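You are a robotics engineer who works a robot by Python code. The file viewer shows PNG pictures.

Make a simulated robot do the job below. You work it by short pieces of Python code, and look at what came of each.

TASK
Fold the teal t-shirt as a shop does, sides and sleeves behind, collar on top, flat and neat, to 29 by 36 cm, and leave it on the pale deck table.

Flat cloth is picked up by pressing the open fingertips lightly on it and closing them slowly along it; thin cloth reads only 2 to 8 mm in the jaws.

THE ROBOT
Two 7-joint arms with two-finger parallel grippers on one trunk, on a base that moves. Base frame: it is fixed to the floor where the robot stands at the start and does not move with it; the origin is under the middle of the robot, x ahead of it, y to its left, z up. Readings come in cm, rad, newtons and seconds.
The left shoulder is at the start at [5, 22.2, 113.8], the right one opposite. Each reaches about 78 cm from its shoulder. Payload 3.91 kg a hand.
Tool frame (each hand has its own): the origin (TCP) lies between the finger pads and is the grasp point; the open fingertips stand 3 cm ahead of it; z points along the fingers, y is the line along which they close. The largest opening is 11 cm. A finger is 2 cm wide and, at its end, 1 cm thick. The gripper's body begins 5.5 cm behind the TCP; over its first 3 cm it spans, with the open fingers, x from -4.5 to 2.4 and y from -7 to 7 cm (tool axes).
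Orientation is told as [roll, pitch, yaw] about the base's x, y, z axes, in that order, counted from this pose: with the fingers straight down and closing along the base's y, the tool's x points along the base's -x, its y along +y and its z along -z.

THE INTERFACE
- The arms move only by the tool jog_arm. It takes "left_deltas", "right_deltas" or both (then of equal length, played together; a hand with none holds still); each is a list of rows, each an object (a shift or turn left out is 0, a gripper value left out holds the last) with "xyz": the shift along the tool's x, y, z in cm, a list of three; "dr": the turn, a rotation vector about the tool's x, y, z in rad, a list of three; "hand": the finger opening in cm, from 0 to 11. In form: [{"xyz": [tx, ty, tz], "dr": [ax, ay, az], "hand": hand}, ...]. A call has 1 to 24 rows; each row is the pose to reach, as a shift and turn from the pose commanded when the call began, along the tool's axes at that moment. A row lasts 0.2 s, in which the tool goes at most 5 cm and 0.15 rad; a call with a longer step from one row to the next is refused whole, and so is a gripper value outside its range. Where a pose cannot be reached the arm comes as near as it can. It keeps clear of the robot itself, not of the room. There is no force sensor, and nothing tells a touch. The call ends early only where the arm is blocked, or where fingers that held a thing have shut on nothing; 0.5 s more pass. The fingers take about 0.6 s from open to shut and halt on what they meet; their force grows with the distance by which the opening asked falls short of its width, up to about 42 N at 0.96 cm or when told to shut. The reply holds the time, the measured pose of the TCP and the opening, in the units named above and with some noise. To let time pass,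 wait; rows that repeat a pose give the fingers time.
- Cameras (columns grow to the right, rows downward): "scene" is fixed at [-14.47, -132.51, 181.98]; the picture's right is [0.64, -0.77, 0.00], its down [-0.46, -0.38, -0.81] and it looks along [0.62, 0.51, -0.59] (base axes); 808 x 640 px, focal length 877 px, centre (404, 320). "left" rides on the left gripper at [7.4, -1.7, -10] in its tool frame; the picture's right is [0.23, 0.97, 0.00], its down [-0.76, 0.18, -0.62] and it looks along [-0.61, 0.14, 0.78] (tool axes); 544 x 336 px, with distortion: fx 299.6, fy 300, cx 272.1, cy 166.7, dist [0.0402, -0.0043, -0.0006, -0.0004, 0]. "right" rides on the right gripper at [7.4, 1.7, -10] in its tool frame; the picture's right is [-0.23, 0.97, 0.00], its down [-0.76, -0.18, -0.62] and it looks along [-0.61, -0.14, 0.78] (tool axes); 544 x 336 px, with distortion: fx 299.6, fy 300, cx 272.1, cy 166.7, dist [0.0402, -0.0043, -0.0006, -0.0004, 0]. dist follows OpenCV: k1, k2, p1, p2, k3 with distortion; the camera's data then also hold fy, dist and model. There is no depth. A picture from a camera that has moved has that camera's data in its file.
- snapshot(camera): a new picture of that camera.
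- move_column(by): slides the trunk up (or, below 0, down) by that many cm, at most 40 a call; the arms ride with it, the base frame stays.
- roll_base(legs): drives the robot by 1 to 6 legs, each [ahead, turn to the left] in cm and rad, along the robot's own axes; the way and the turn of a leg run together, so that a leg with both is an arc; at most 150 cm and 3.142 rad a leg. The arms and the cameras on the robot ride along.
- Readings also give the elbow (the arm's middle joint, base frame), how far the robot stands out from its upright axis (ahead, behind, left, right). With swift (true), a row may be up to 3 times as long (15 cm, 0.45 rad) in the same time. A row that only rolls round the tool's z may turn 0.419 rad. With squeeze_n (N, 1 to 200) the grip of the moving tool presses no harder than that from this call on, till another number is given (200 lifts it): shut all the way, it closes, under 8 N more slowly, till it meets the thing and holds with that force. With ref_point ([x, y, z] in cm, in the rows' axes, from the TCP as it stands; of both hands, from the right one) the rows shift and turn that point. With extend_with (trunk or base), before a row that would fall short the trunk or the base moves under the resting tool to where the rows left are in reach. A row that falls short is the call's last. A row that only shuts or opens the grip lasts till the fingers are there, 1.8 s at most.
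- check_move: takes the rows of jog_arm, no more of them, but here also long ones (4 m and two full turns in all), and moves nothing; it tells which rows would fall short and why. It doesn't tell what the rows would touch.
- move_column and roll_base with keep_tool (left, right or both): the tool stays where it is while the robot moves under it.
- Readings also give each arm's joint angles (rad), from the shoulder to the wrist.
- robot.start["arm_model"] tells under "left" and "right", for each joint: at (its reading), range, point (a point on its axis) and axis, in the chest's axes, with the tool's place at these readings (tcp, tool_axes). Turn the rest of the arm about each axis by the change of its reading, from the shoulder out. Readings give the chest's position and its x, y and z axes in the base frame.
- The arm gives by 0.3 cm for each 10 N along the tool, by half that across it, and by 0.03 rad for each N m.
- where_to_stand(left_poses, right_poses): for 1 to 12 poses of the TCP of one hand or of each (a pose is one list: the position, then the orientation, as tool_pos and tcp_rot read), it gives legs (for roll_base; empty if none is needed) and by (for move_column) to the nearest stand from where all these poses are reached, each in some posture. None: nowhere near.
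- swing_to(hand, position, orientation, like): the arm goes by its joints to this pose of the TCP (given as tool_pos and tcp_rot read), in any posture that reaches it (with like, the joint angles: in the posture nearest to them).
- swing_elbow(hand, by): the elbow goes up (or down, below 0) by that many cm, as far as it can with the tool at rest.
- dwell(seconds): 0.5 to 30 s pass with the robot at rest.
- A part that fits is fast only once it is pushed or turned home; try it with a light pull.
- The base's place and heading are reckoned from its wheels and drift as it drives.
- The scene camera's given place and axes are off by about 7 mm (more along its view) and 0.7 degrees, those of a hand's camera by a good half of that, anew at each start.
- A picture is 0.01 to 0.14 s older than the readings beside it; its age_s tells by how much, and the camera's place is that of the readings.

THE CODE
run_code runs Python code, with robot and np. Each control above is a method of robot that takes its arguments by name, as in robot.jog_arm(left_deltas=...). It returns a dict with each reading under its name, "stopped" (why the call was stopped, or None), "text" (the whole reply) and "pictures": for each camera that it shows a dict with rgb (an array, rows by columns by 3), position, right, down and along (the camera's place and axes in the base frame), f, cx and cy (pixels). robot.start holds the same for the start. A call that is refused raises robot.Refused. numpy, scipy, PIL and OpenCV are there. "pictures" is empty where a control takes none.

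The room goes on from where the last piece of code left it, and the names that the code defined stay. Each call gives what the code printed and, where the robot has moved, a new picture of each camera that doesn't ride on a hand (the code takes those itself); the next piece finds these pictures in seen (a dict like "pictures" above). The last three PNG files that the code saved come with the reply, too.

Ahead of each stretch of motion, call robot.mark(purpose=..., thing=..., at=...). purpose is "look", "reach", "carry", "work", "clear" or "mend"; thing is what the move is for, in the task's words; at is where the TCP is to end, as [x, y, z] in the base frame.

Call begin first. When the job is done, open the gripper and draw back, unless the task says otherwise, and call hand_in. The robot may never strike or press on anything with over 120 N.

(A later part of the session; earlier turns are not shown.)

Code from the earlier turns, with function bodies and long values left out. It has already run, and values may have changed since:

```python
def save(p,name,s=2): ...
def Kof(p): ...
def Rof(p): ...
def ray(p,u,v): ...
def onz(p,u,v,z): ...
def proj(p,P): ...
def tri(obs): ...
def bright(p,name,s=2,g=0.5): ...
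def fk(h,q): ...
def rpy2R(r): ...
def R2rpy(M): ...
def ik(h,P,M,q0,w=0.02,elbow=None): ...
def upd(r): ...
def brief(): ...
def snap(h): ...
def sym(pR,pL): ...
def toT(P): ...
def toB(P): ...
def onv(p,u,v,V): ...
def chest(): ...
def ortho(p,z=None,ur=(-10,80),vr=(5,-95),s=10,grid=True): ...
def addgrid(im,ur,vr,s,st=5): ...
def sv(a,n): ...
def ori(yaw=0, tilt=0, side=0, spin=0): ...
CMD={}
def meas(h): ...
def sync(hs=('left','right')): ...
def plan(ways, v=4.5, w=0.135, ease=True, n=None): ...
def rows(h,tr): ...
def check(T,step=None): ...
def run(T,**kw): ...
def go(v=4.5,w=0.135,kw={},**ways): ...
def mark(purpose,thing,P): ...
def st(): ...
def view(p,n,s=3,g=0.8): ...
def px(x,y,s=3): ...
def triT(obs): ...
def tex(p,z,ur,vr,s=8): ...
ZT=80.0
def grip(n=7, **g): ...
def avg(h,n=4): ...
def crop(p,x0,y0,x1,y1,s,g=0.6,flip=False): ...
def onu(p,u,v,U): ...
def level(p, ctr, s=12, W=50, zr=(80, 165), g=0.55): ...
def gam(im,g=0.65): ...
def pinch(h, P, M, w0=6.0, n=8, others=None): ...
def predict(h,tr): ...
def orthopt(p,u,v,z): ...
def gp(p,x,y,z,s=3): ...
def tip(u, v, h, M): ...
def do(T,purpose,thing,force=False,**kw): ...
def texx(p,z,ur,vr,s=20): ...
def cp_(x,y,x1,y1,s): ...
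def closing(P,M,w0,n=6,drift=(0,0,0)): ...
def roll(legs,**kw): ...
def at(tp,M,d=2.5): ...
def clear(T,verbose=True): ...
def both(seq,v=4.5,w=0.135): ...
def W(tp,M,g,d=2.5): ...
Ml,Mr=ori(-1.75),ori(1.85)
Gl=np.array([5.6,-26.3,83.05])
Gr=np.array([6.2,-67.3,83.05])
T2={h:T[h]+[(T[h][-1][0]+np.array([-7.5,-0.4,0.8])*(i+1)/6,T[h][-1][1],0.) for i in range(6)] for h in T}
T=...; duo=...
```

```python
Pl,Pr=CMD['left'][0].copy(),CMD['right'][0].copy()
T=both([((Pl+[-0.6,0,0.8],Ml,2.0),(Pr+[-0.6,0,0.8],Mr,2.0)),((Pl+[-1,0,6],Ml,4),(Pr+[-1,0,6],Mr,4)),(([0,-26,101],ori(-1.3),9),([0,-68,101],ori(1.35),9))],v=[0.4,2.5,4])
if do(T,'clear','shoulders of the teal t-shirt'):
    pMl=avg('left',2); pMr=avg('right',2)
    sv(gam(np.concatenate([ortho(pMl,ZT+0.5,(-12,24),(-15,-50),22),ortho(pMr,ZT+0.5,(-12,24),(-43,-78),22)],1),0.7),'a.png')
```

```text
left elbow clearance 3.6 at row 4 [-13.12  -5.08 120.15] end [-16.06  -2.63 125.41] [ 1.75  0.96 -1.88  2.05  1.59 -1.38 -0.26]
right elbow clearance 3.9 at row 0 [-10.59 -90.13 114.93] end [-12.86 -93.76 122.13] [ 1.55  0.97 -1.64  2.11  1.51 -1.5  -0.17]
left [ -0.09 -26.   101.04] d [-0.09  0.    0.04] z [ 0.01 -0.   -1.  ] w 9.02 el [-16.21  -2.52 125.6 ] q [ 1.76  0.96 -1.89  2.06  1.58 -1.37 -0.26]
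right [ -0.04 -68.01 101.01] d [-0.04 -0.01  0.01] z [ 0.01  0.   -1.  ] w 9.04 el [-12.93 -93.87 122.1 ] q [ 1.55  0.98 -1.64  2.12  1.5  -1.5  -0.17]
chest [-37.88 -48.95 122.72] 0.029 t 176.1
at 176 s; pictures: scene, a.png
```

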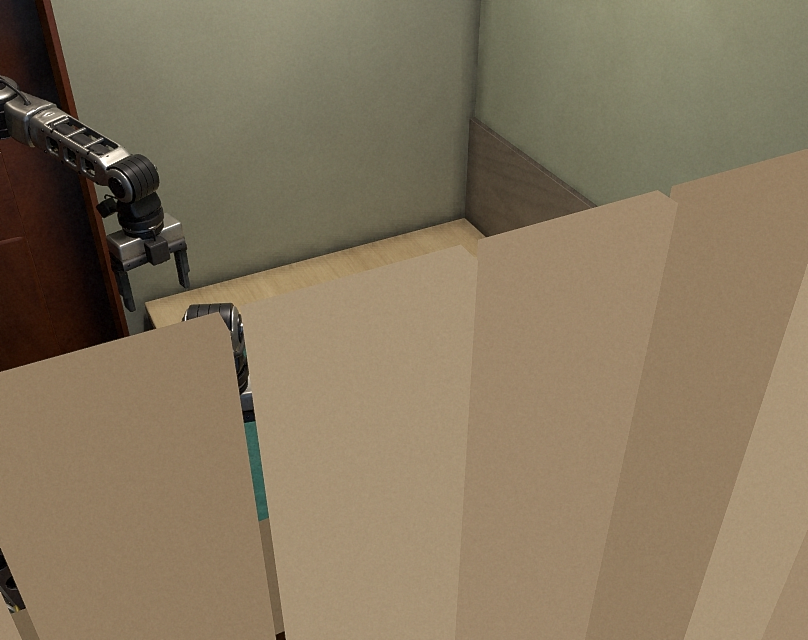

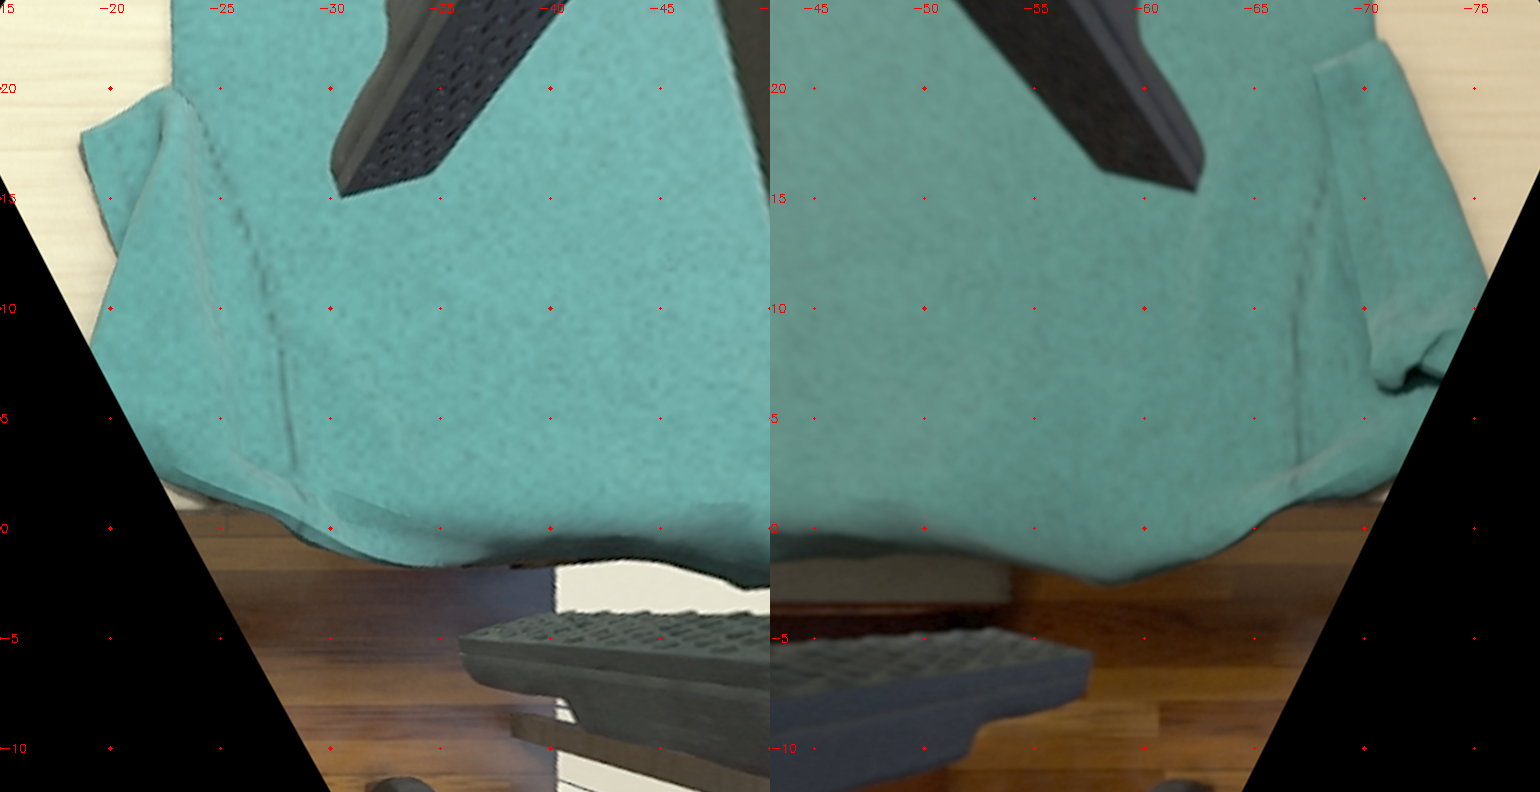

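```python
T=both([(([10,-27,106],ori(-0.6,0.1),8),([10,-67,106],ori(0.6,0.1),8)),(([22,-25,106],ori(0,0.35),6),([22,-67,106],ori(0,0.35),6))],v=4)
if do(T,'reach','hem of the teal t-shirt'):
    mark('reach','hem of the teal t-shirt',[44,-66,97])
    upd(robot.move_column(by=-9)); roll([[22,0]])
    pNl=avg('left',3); pNr=avg('right',3)
    sv(np.concatenate([crop(p,60,0,484,250,3,0.6,True) for p in(pNl,pNr)],0),'b.png')
    sv(gam(np.concatenate([ortho(pNl,ZT+1,(45,65),(-12,-40),26),ortho(pNr,ZT+1,(45,65),(-50,-78),26)],1),0.7),'a.png')
```

```text
left elbow clearance 3.8 at row 6 [-12.15  -6.44 127.4 ] end [ -9.09 -10.13 126.69] [ 1.75  0.62 -1.83  1.29  1.54 -1.18  0.67]
right elbow clearance 11.3 at row 0 [-12.68 -93.61 122.33] end [ -6.31 -85.93 123.42] [ 1.6   0.63 -1.58  1.38  1.34 -1.34  0.81]
left [ 21.99 -24.99 106.13] d [-0.01  0.01  0.13] z [ 0.35 -0.   -0.94] w 5.92 el [ -9.12 -10.05 126.7 ] q [ 1.75  0.62 -1.83  1.29  1.54 -1.18  0.67]
right [ 22.   -67.09 106.07] d [-0.   -0.09  0.07] z [ 0.34  0.   -0.94] w 5.92 el [ -6.4  -86.03 123.6 ] q [ 1.61  0.63 -1.59  1.38  1.35 -1.33  0.81]
chest [-37.9  -48.95 122.7 ] 0.029 t 179.1
left [ 44.13 -24.01  97.09] d [0. 0. 0.] z [ 0.34 -0.   -0.94] w 5.92 el [ 12.97  -9.05 117.7 ] q [ 1.75  0.62 -1.83  1.3   1.54 -1.18  0.67]
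right [ 44.25 -66.08  97.03] d [0. 0. 0.] z [ 0.34  0.   -0.94] w 5.92 el [ 15.92 -85.04 114.6 ] q [ 1.6   0.63 -1.59  1.38  1.35 -1.33  0.81]
chest [-15.65 -48.06 113.78] 0.034 t 182.7
at 183 s; pictures: scene, b.png, a.png
```

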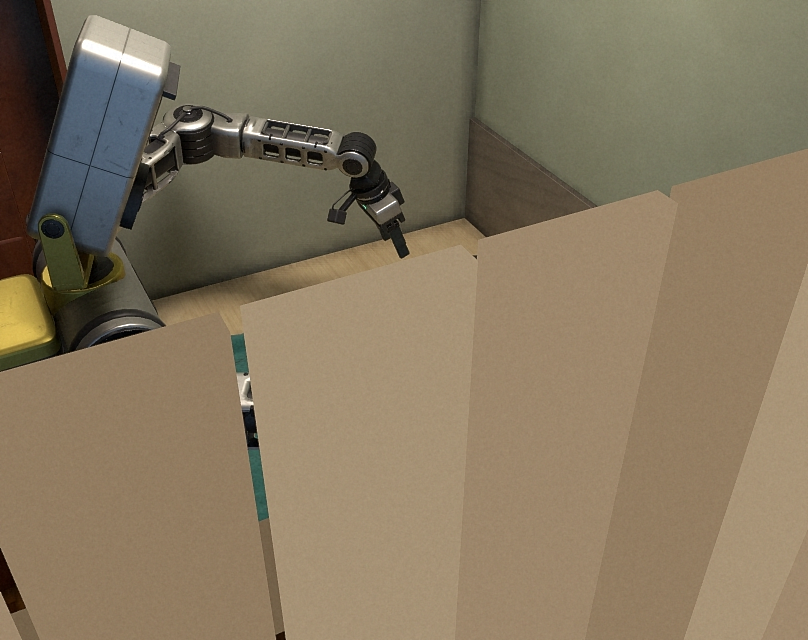

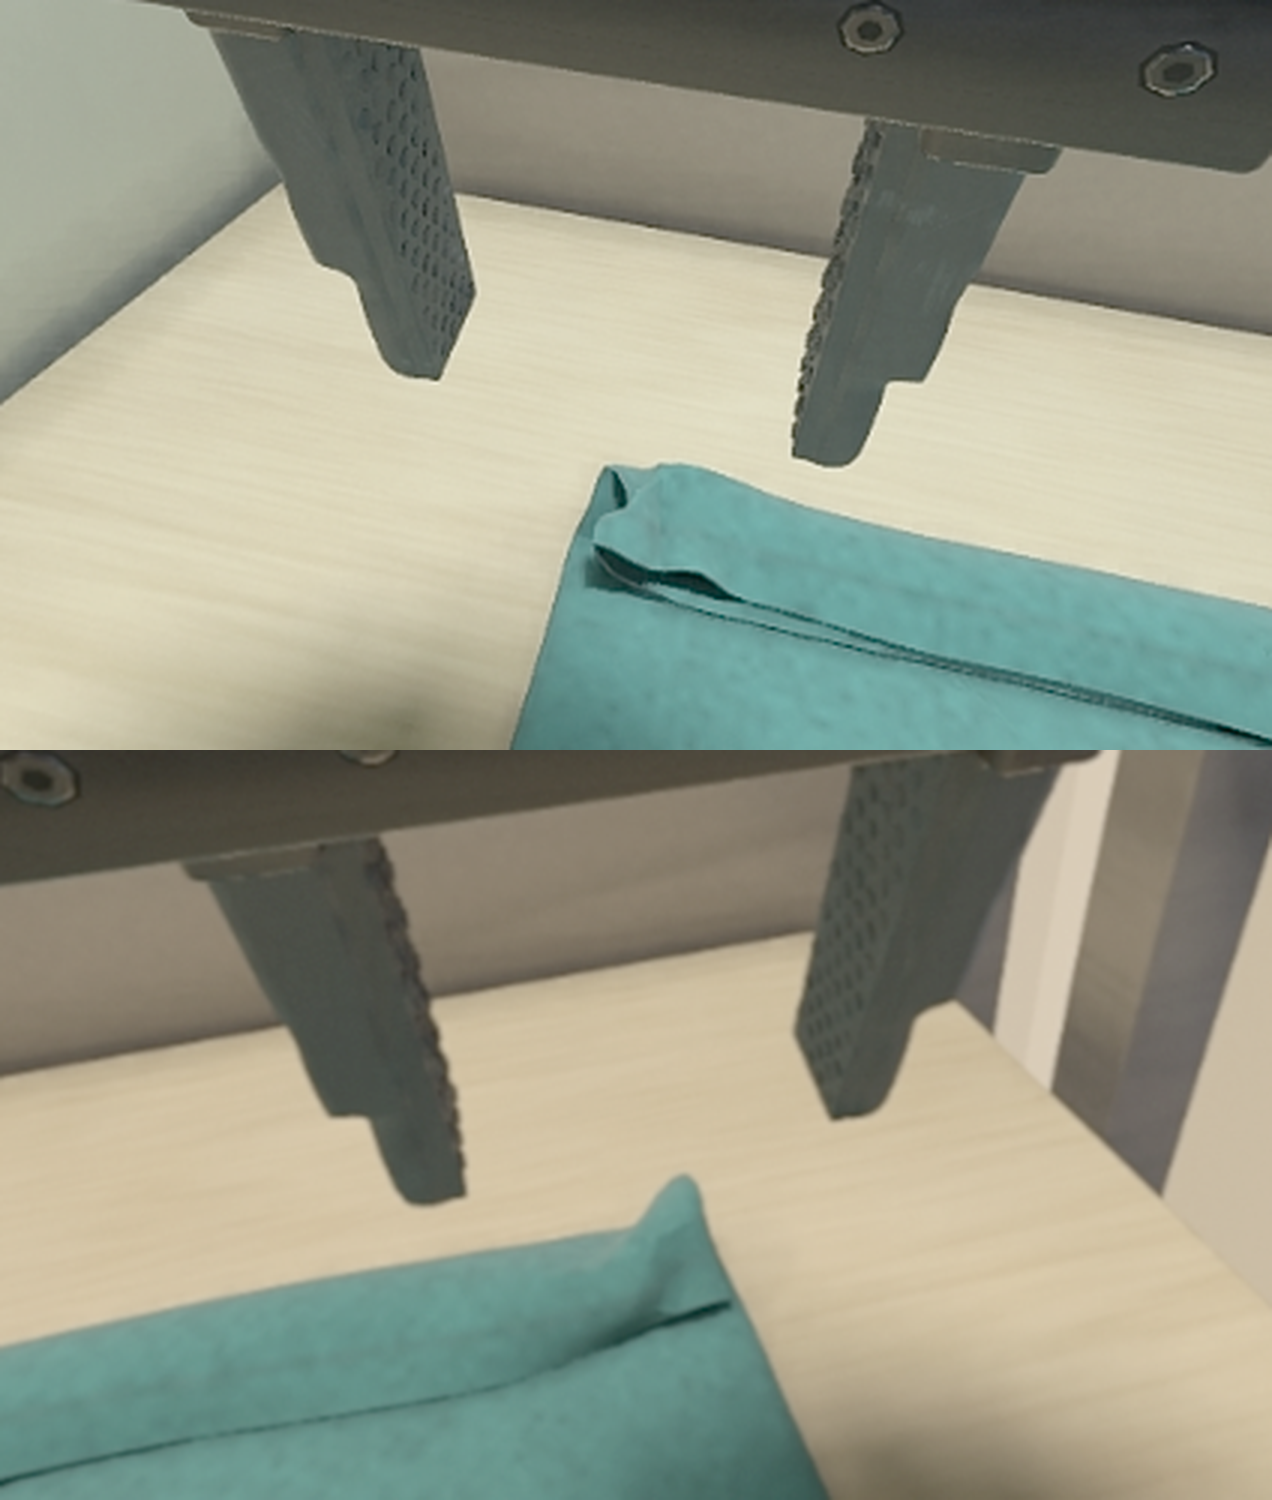

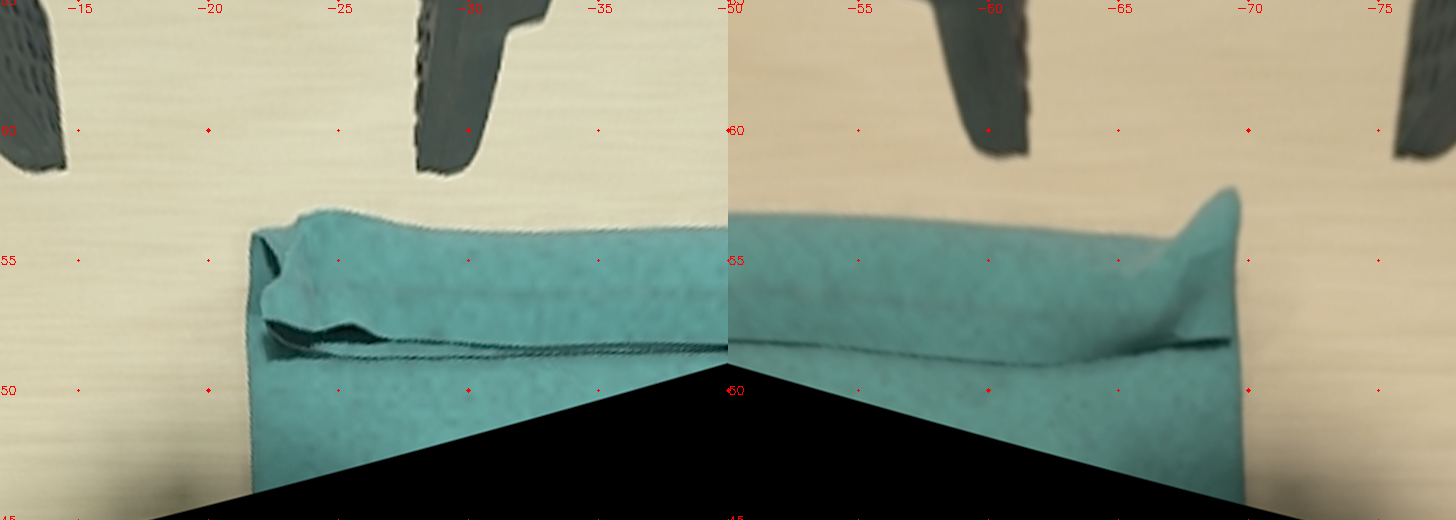

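```python
Mh=ori(0,0.62)
T=both([(W([48.5,-23.2,85.5],Mh,4.5,3),W([48.5,-68,85.5],ori(-0.15,0.62),4.5,3))],v=3)
if do(T,'reach','hem corners of the teal t-shirt'):
    pOl=avg('left',3); pOr=avg('right',3)
    sv(np.concatenate([crop(p,60,0,484,250,3,0.6,True) for p in(pOl,pOr)],0),'b.png')
```

```text
left elbow clearance 2.8 at row 3 [ 12.79  -8.32 113.45] end [ 12.8   -8.37 112.8 ] [ 1.56  0.65 -1.91  1.34  1.12 -0.79  0.94]
right elbow clearance -1.1 at row 4 [ 15.43 -85.44 109.83] end [ 15.43 -85.44 109.83] [ 1.42  0.64 -1.68  1.42  0.89 -1.06  1.2 ]
NOT RUN
at 183 s; pictures: scene
```

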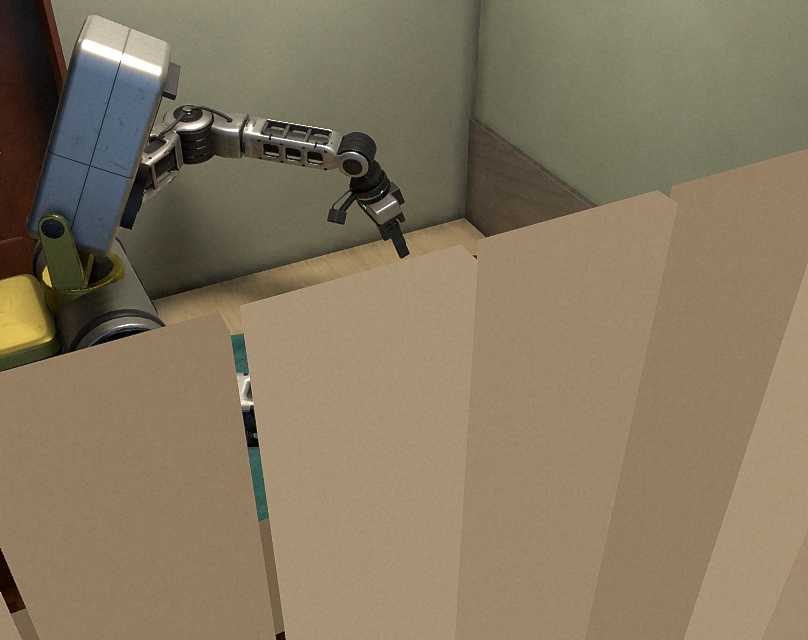

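```python
mark('reach','hem corners of the teal t-shirt',[44,-66,97])
upd(robot.swing_elbow(hand='right',by=8)); st()
Mh=ori(0,0.5); Mhr=ori(-0.1,0.5)
T=both([(W([48.5,-23.2,85.5],Mh,4.5,3),W([48.5,-68,85.5],Mhr,4.5,3))],v=3)
if do(T,'reach','hem corners of the teal t-shirt'):
    pOl=avg('left',3); pOr=avg('right',3)
    sv(np.concatenate([crop(p,60,0,484,250,3,0.6,True) for p in(pOl,pOr)],0),'b.png')
```

```text
left [ 44.16 -24.    97.12] d [0.04 0.02 0.03] z [ 0.34 -0.   -0.94] w 5.92 el [ 13.1  -9.1 117.7] q [ 1.75  0.62 -1.83  1.29  1.54 -1.18  0.67]
right [ 44.3  -66.02  97.08] d [0.05 0.06 0.05] z [ 0.35  0.   -0.94] w 5.92 el [ 15.58 -83.1  122.3 ] q [ 1.94  0.54 -2.14  1.38  1.7  -1.03  0.83]
chest [-15.62 -48.05 113.75] 0.04 t 183.9
left elbow clearance 3.6 at row 0 [ 13.1   -9.06 117.18] end [ 13.78  -9.76 113.09] [ 1.57  0.59 -1.89  1.22  1.33 -0.87  0.75]
right elbow clearance 7.7 at row 4 [ 17.2  -82.   117.99] end [ 17.2  -82.   117.99] [ 1.78  0.5  -2.25  1.32  1.42 -0.78  1.12]
left [ 47.01 -23.16  88.17] d [-0.05  0.04  0.04] z [ 0.48 -0.   -0.88] w 4.63 el [ 13.75  -9.79 113.2 ] q [ 1.57  0.59 -1.89  1.22  1.33 -0.87  0.75]
right [ 47.01 -67.9   88.14] d [-0.06 -0.04  0.01] z [ 0.48 -0.05 -0.88] w 4.39 el [ 17.07 -82.76 116.9 ] q [ 1.72  0.53 -2.16  1.32  1.35 -0.83  1.11]
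chest [-15.63 -48.06 113.95] 0.04 t 186.2
at 186 s; pictures: scene, b.png
```

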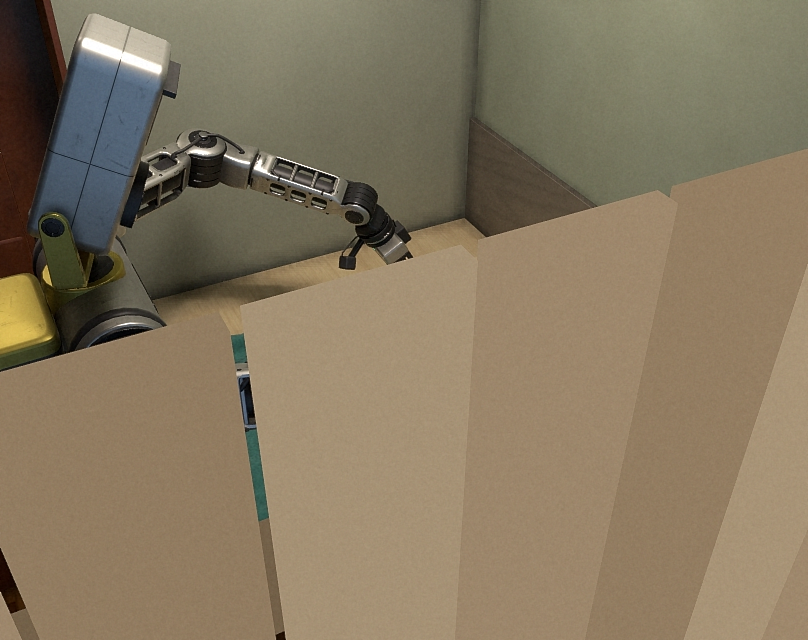

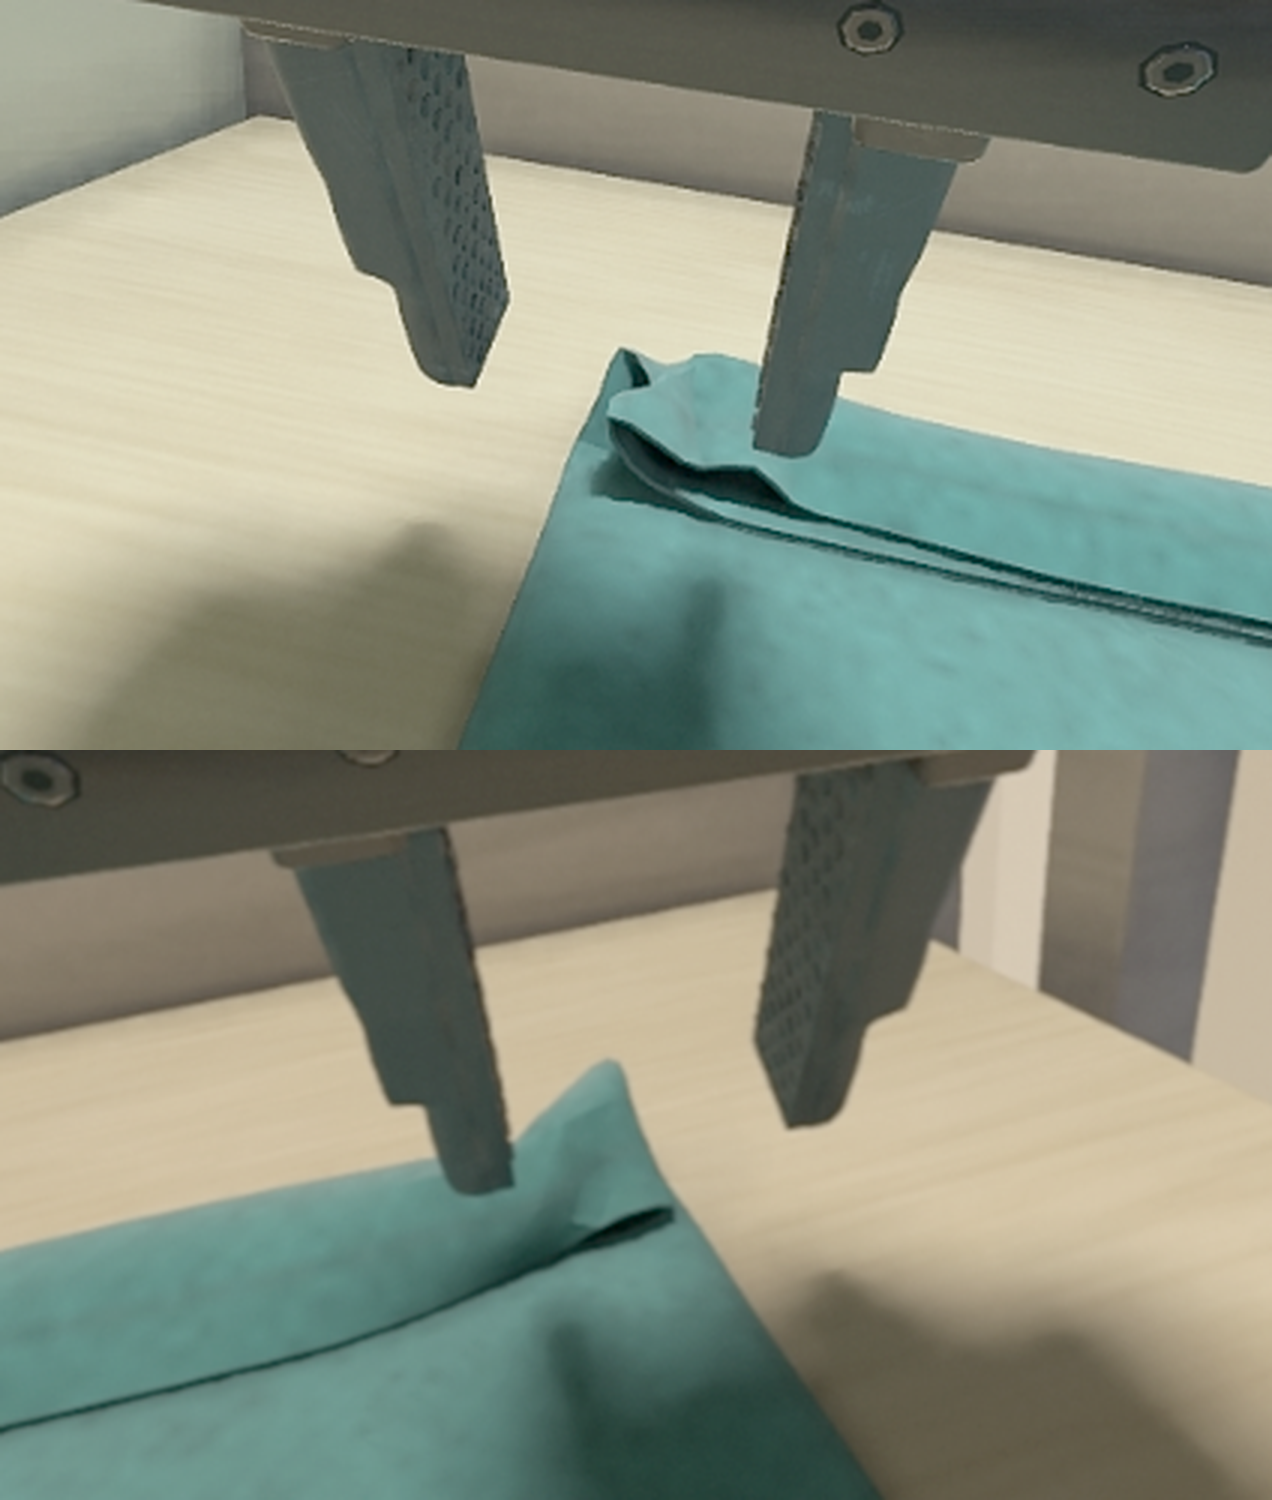

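```python
def c3(x,y): return cp_(x,y%750,484,250,3)
for n,pa,a,pb,b in(('Lcorner',pNl,(594,543),pOl,(610,420)),('Lpeak',pNl,(609,465),pOl,(624,348)),('Lhem',pNl,(645,571),pOl,(695,467)),('Lhem2',pNl,(742,600),pOl,(800,506)),('Rcorner',pNr,(729,1300),pOr,(670,1207)),('Rpeak',pNr,(686,1175),pOr,(610,1060))):
    print(n,triT([(pa,*c3(*a)),(pb,*c3(*b))]))
```

```text
Lcorner (array([ 51.52, -22.38,  82.48]), [0.0, 0.0])
Lpeak (array([ 54.78, -22.03,  82.35]), [0.03, 0.03])
Lhem (array([ 51.46, -24.14,  81.84]), [0.16, 0.16])
Lhem2 (array([ 52.  , -26.77,  80.98]), [0.16, 0.16])
Rcorner (array([ 51.94, -69.32,  81.06]), [0.03, 0.03])
Rpeak (array([ 55.37, -69.08,  83.21]), [0.11, 0.11])
at 186 s; pictures: none, as the robot has not moved
```

```python
Mh=ori(0,0.6); Mhr=ori(0,0.6)
Gl=tip(52.6,-23.1,0.9,Mh); Gr=tip(53.0,-68.5,0.7,Mhr)
T=both([((tip(52,-23.1,3.5,Mh),Mh,3.8),(tip(52.4,-68.5,3.5,Mhr),Mhr,3.8)),((Gl,Mh,3.8),(Gr,Mhr,3.8))],v=[2,1.2])
T['left']+=closing(Gl,Mh,3.8,4); T['right']+=closing(Gr,Mhr,3.8,4)
if do(T,'reach','hem corners of the teal t-shirt'):
    duo(snap('left'),snap('right'),'a.png')
    M2=ori(0,0.7)
    T=both([((tip(55.5,-23,3.2,M2),M2,0),(tip(55.8,-68.5,3.2,M2),M2,0))],v=1.3)
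    do(T,'work','hem of the teal t-shirt')
    duo(snap('left'),snap('right'),'b.png')
```

```text
left elbow clearance 4.8 at row 0 [ 14.09 -10.31 112.81] end [ 15.25 -13.06 109.77] [ 1.44  0.46 -1.88  0.96  1.29 -0.69  0.7 ]
right elbow clearance 3.6 at row 5 [ 18.06 -80.64 112.75] end [ 18.1  -80.53 112.67] [ 1.56  0.45 -2.15  1.05  1.33 -0.62  0.94]
left [ 50.96 -23.11  83.96] d [-0.09 -0.01  0.08] z [ 0.57 -0.   -0.82] w 0.25 el [ 15.13 -12.79 109.6 ] q [ 1.43  0.47 -1.86  0.97  1.26 -0.7   0.71]
right [ 51.33 -68.53  83.77] d [-0.12 -0.03  0.09] z [ 0.57 -0.   -0.82] w 0.31 el [ 17.94 -80.81 112.5 ] q [ 1.55  0.46 -2.12  1.06  1.31 -0.63  0.94]
chest [-15.63 -48.06 113.95] 0.04 t 203.8
left elbow clearance 7.6 at row 0 [ 15.23 -13.07 109.57] end [ 15.58 -13.75 109.82] [ 1.44  0.44 -1.85  0.9   1.23 -0.63  0.71]
right elbow clearance 3.4 at row 0 [ 18.04 -80.65 112.43] end [ 18.23 -80.19 112.82] [ 1.57  0.44 -2.12  1.01  1.24 -0.58  0.98]
left [ 53.51 -22.96  86.18] d [-0.06  0.04  0.11] z [ 0.64 -0.   -0.77] w 0.25 el [ 15.59 -13.57 110.  ] q [ 1.46  0.45 -1.87  0.91  1.25 -0.63  0.7 ]
right [ 53.77 -68.49  86.13] d [-0.1   0.01  0.06] z [ 0.64  0.   -0.76] w 0.31 el [ 18.23 -80.24 113.1 ] q [ 1.59  0.44 -2.15  1.03  1.25 -0.57  1.  ]
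chest [-15.62 -48.06 113.68] 0.04 t 205.4
at 206 s; pictures: scene, a.png, b.png
```

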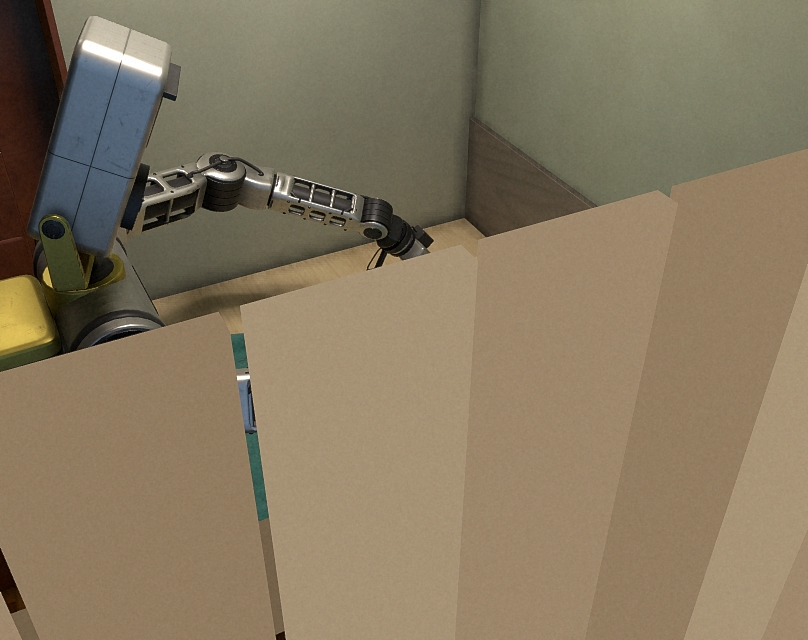

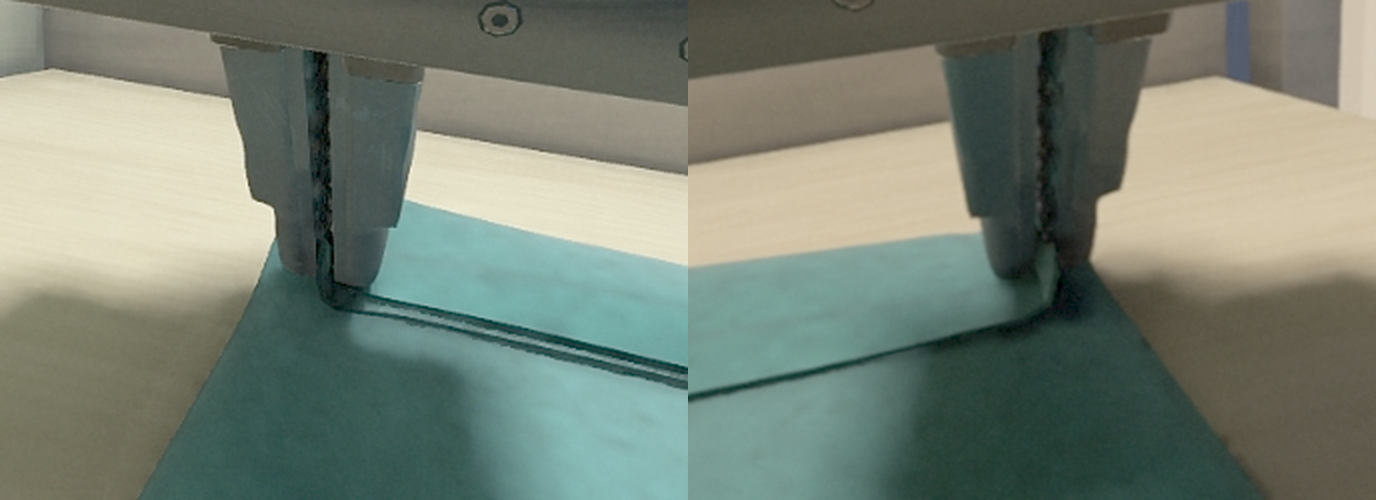

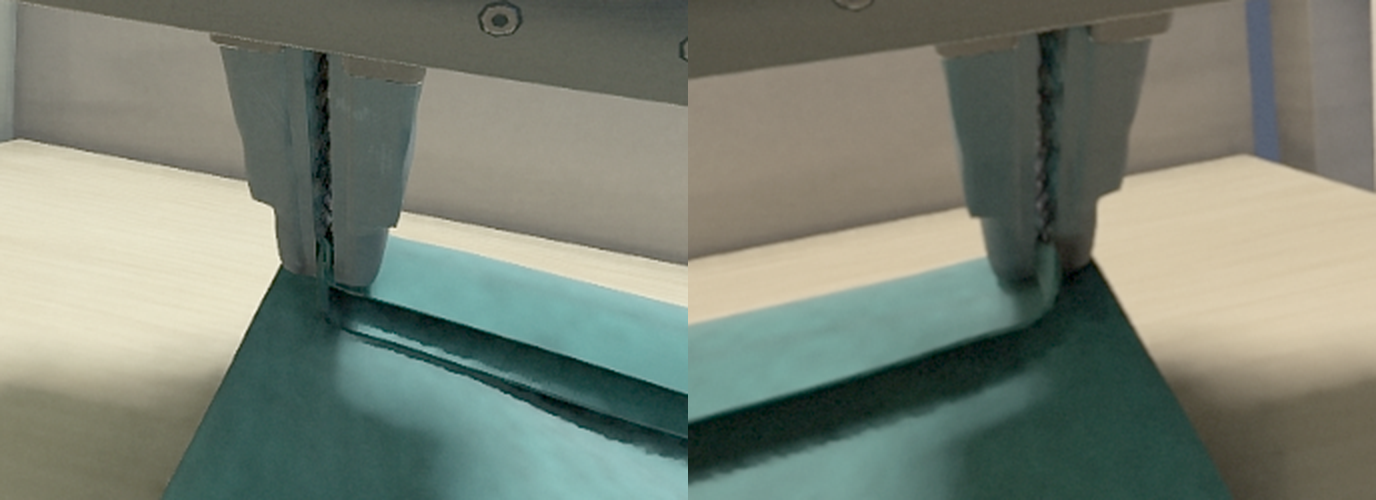

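```python
M2=ori(0,0.6); M3=ori(0,0.68)
T=both([((tip(57.5,-23.6,4.8,M2),M2,0),(tip(57.7,-67.9,4.8,M2),M2,0)),
        ((tip(58.3,-23.6,5.0,M3),M3,3),(tip(58.5,-67.9,5.0,M3),M3,3)),
        ((tip(58.3,-23.6,8,M3),M3,5),(tip(58.5,-67.9,8,M3),M3,5)),
        ((tip(51,-25,13,ori(0,0.35)),ori(0,0.35),7),(tip(51,-66,13,ori(0,0.35)),ori(0,0.35),7))],v=[1.2,0.6,2,3])
if do(T,'work','hem of the teal t-shirt'):
    pPl=avg('left',2); pPr=avg('right',2)
    sv(np.concatenate([crop(p,60,0,484,250,3,0.6,True) for p in(pPl,pPr)],0),'b.png')
    sv(gam(np.concatenate([ortho(pPl,ZT+0.6,(48,68),(-12,-40),26),ortho(pPr,ZT+0.6,(48,68),(-50,-78),26)],1),0.7),'a.png')
```

```text
left elbow clearance 8.9 at row 0 [ 15.93 -14.42 109.91] end [ 16.39 -15.09 115.5 ] [ 1.65  0.39 -1.75  0.86  1.57 -1.19  0.45]
right elbow clearance 4.4 at row 0 [ 18.46 -79.6  112.98] end [ 18.2  -79.33 118.17] [ 1.76  0.41 -1.97  0.99  1.69 -1.11  0.62]
left [ 49.9  -24.93  96.23] d [-0.07  0.07  0.1 ] z [ 0.35 -0.   -0.94] w 7.0 el [ 16.31 -14.89 115.9 ] q [ 1.66  0.4  -1.77  0.87  1.58 -1.18  0.46]
right [ 49.88 -66.03  96.21] d [-0.09 -0.03  0.08] z [ 0.35 -0.   -0.94] w 7.06 el [ 18.17 -79.39 118.4 ] q [ 1.76  0.42 -1.98  1.    1.7  -1.1   0.62]
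chest [-15.61 -48.05 113.86] 0.04 t 208.2
at 208 s; pictures: scene, b.png, a.png
```

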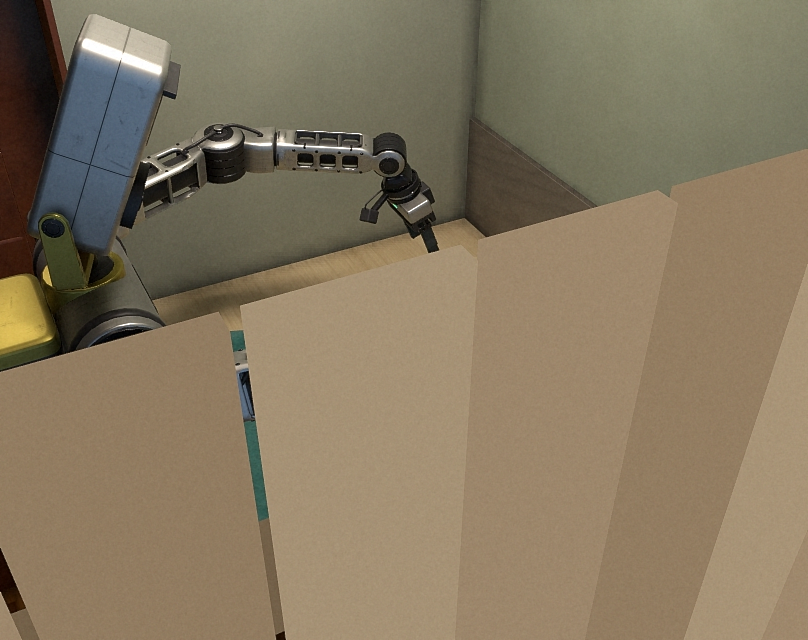

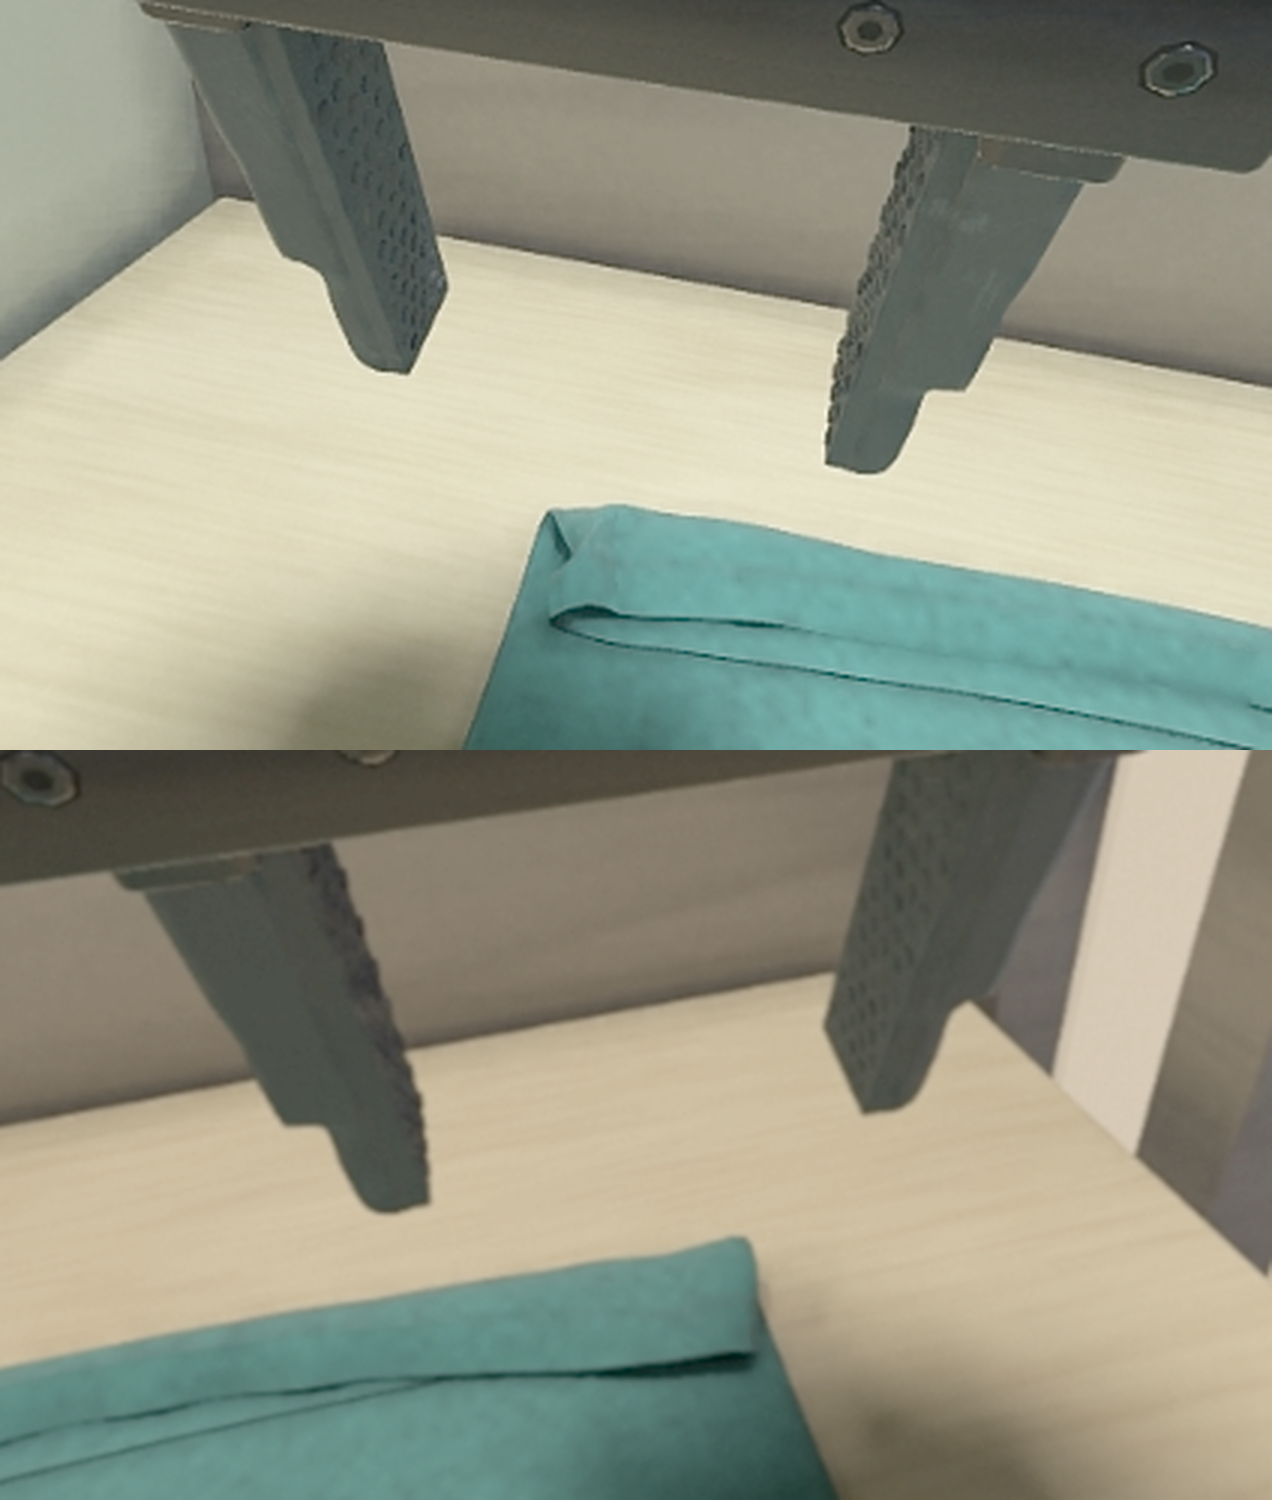

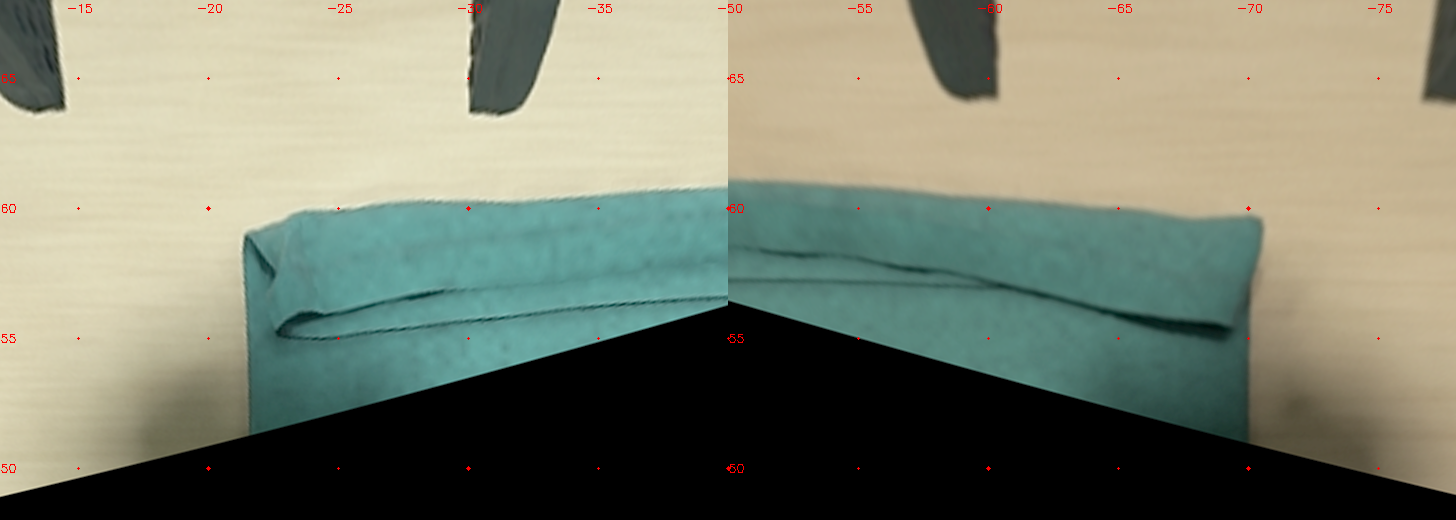

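```python
mark('mend','hem of the teal t-shirt',[50,-66,85.5])
upd(robot.move_column(by=-10.5)); sync(); st()
def arc(vl,vr,pts,g):
    return [((tip(u,vl,h,ori(0,t)),ori(0,t),g),(tip(u,vr,h,ori(0,t)),ori(0,t),g)) for u,h,t in pts]
T=both(arc(-27.8,-64.2,[(53,0.9,0.45),(54.5,0.45,0.5),(58,0.5,0.62),(60.3,1.7,0.72),(62.3,1.6,0.82),(63.6,0.9,0.85)],8),v=[1.8,1,1,1,1,1])
print(len(T['left']),check(T)); clear(T)
```

```text
left [ 49.89 -25.01  85.78] d [0. 0. 0.] z [ 0.35 -0.   -0.94] w 7.0 el [ 16.31 -14.89 105.4 ] q [ 1.66  0.4  -1.77  0.87  1.59 -1.18  0.46]
right [ 49.87 -66.04  85.74] d [0. 0. 0.] z [ 0.35 -0.   -0.94] w 7.06 el [ 18.17 -79.39 108.1 ] q [ 1.77  0.41 -2.    1.    1.71 -1.09  0.62]
chest [-15.63 -48.06 103.29] 0.04 t 210.0
14 left hand would fall short: row 14 (row 14: the arm is stretched; short by 0.5 cm and 0.017 rad; the last pose is in reach with the trunk moved by -5.0 cm; with extend_with the robot looks for a place from which the rows are in reach)
left elbow clearance 9.9 at row 0 [ 16.5  -15.43 105.17] end [ 18.14 -26.7   99.63] [ 1.46 -0.   -1.69  0.14  1.52 -0.59  0.19]
right elbow clearance 1.8 at row 0 [ 18.29 -78.96 107.88] end [ 19.92 -72.04 102.02] [ 1.56  0.16 -2.03  0.52  1.48 -0.57  0.65]
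at 210 s; pictures: scene
```

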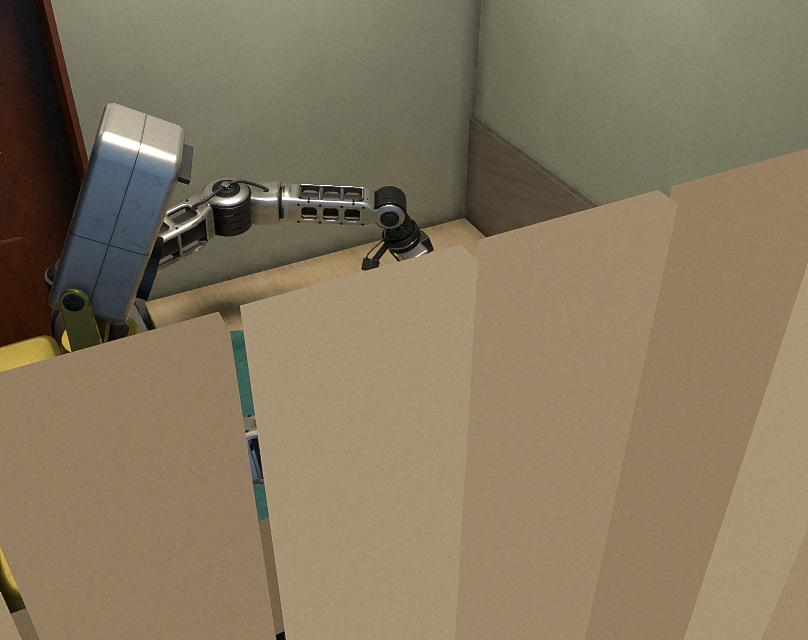

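```python
T=both(arc(-27.8,-64.2,[(53,0.9,0.45),(54.5,0.45,0.5),(57.5,0.5,0.6)],8),v=[1.8,1,1])
if do(T,'mend','hem of the teal t-shirt'):
    sv(np.concatenate([crop(snap(h),60,0,484,250,3,0.55,True) for h in('left','right')],0),'b.png')
```

```text
left elbow clearance 9.9 at row 0 [ 16.5  -15.41 105.18] end [ 17.7  -19.37 102.73] [ 1.57  0.24 -1.79  0.66  1.48 -0.88  0.48]
right elbow clearance 1.8 at row 0 [ 18.29 -78.97 107.89] end [ 19.38 -75.86 105.28] [ 1.67  0.29 -2.03  0.81  1.57 -0.82  0.68]
left [ 55.83 -27.81  83.37] d [ 0.03 -0.01 -0.11] z [ 0.56  0.   -0.83] w 7.99 el [ 17.77 -19.5  102.4 ] q [ 1.55  0.24 -1.75  0.64  1.45 -0.9   0.47]
right [ 55.77 -64.16  83.36] d [-0.03  0.04 -0.12] z [ 0.56  0.   -0.83] w 7.96 el [ 19.45 -75.94 105.  ] q [ 1.66  0.29 -2.    0.81  1.55 -0.84  0.67]
chest [-15.62 -48.07 103.29] 0.04 t 211.9
at 212 s; pictures: scene, b.png
```

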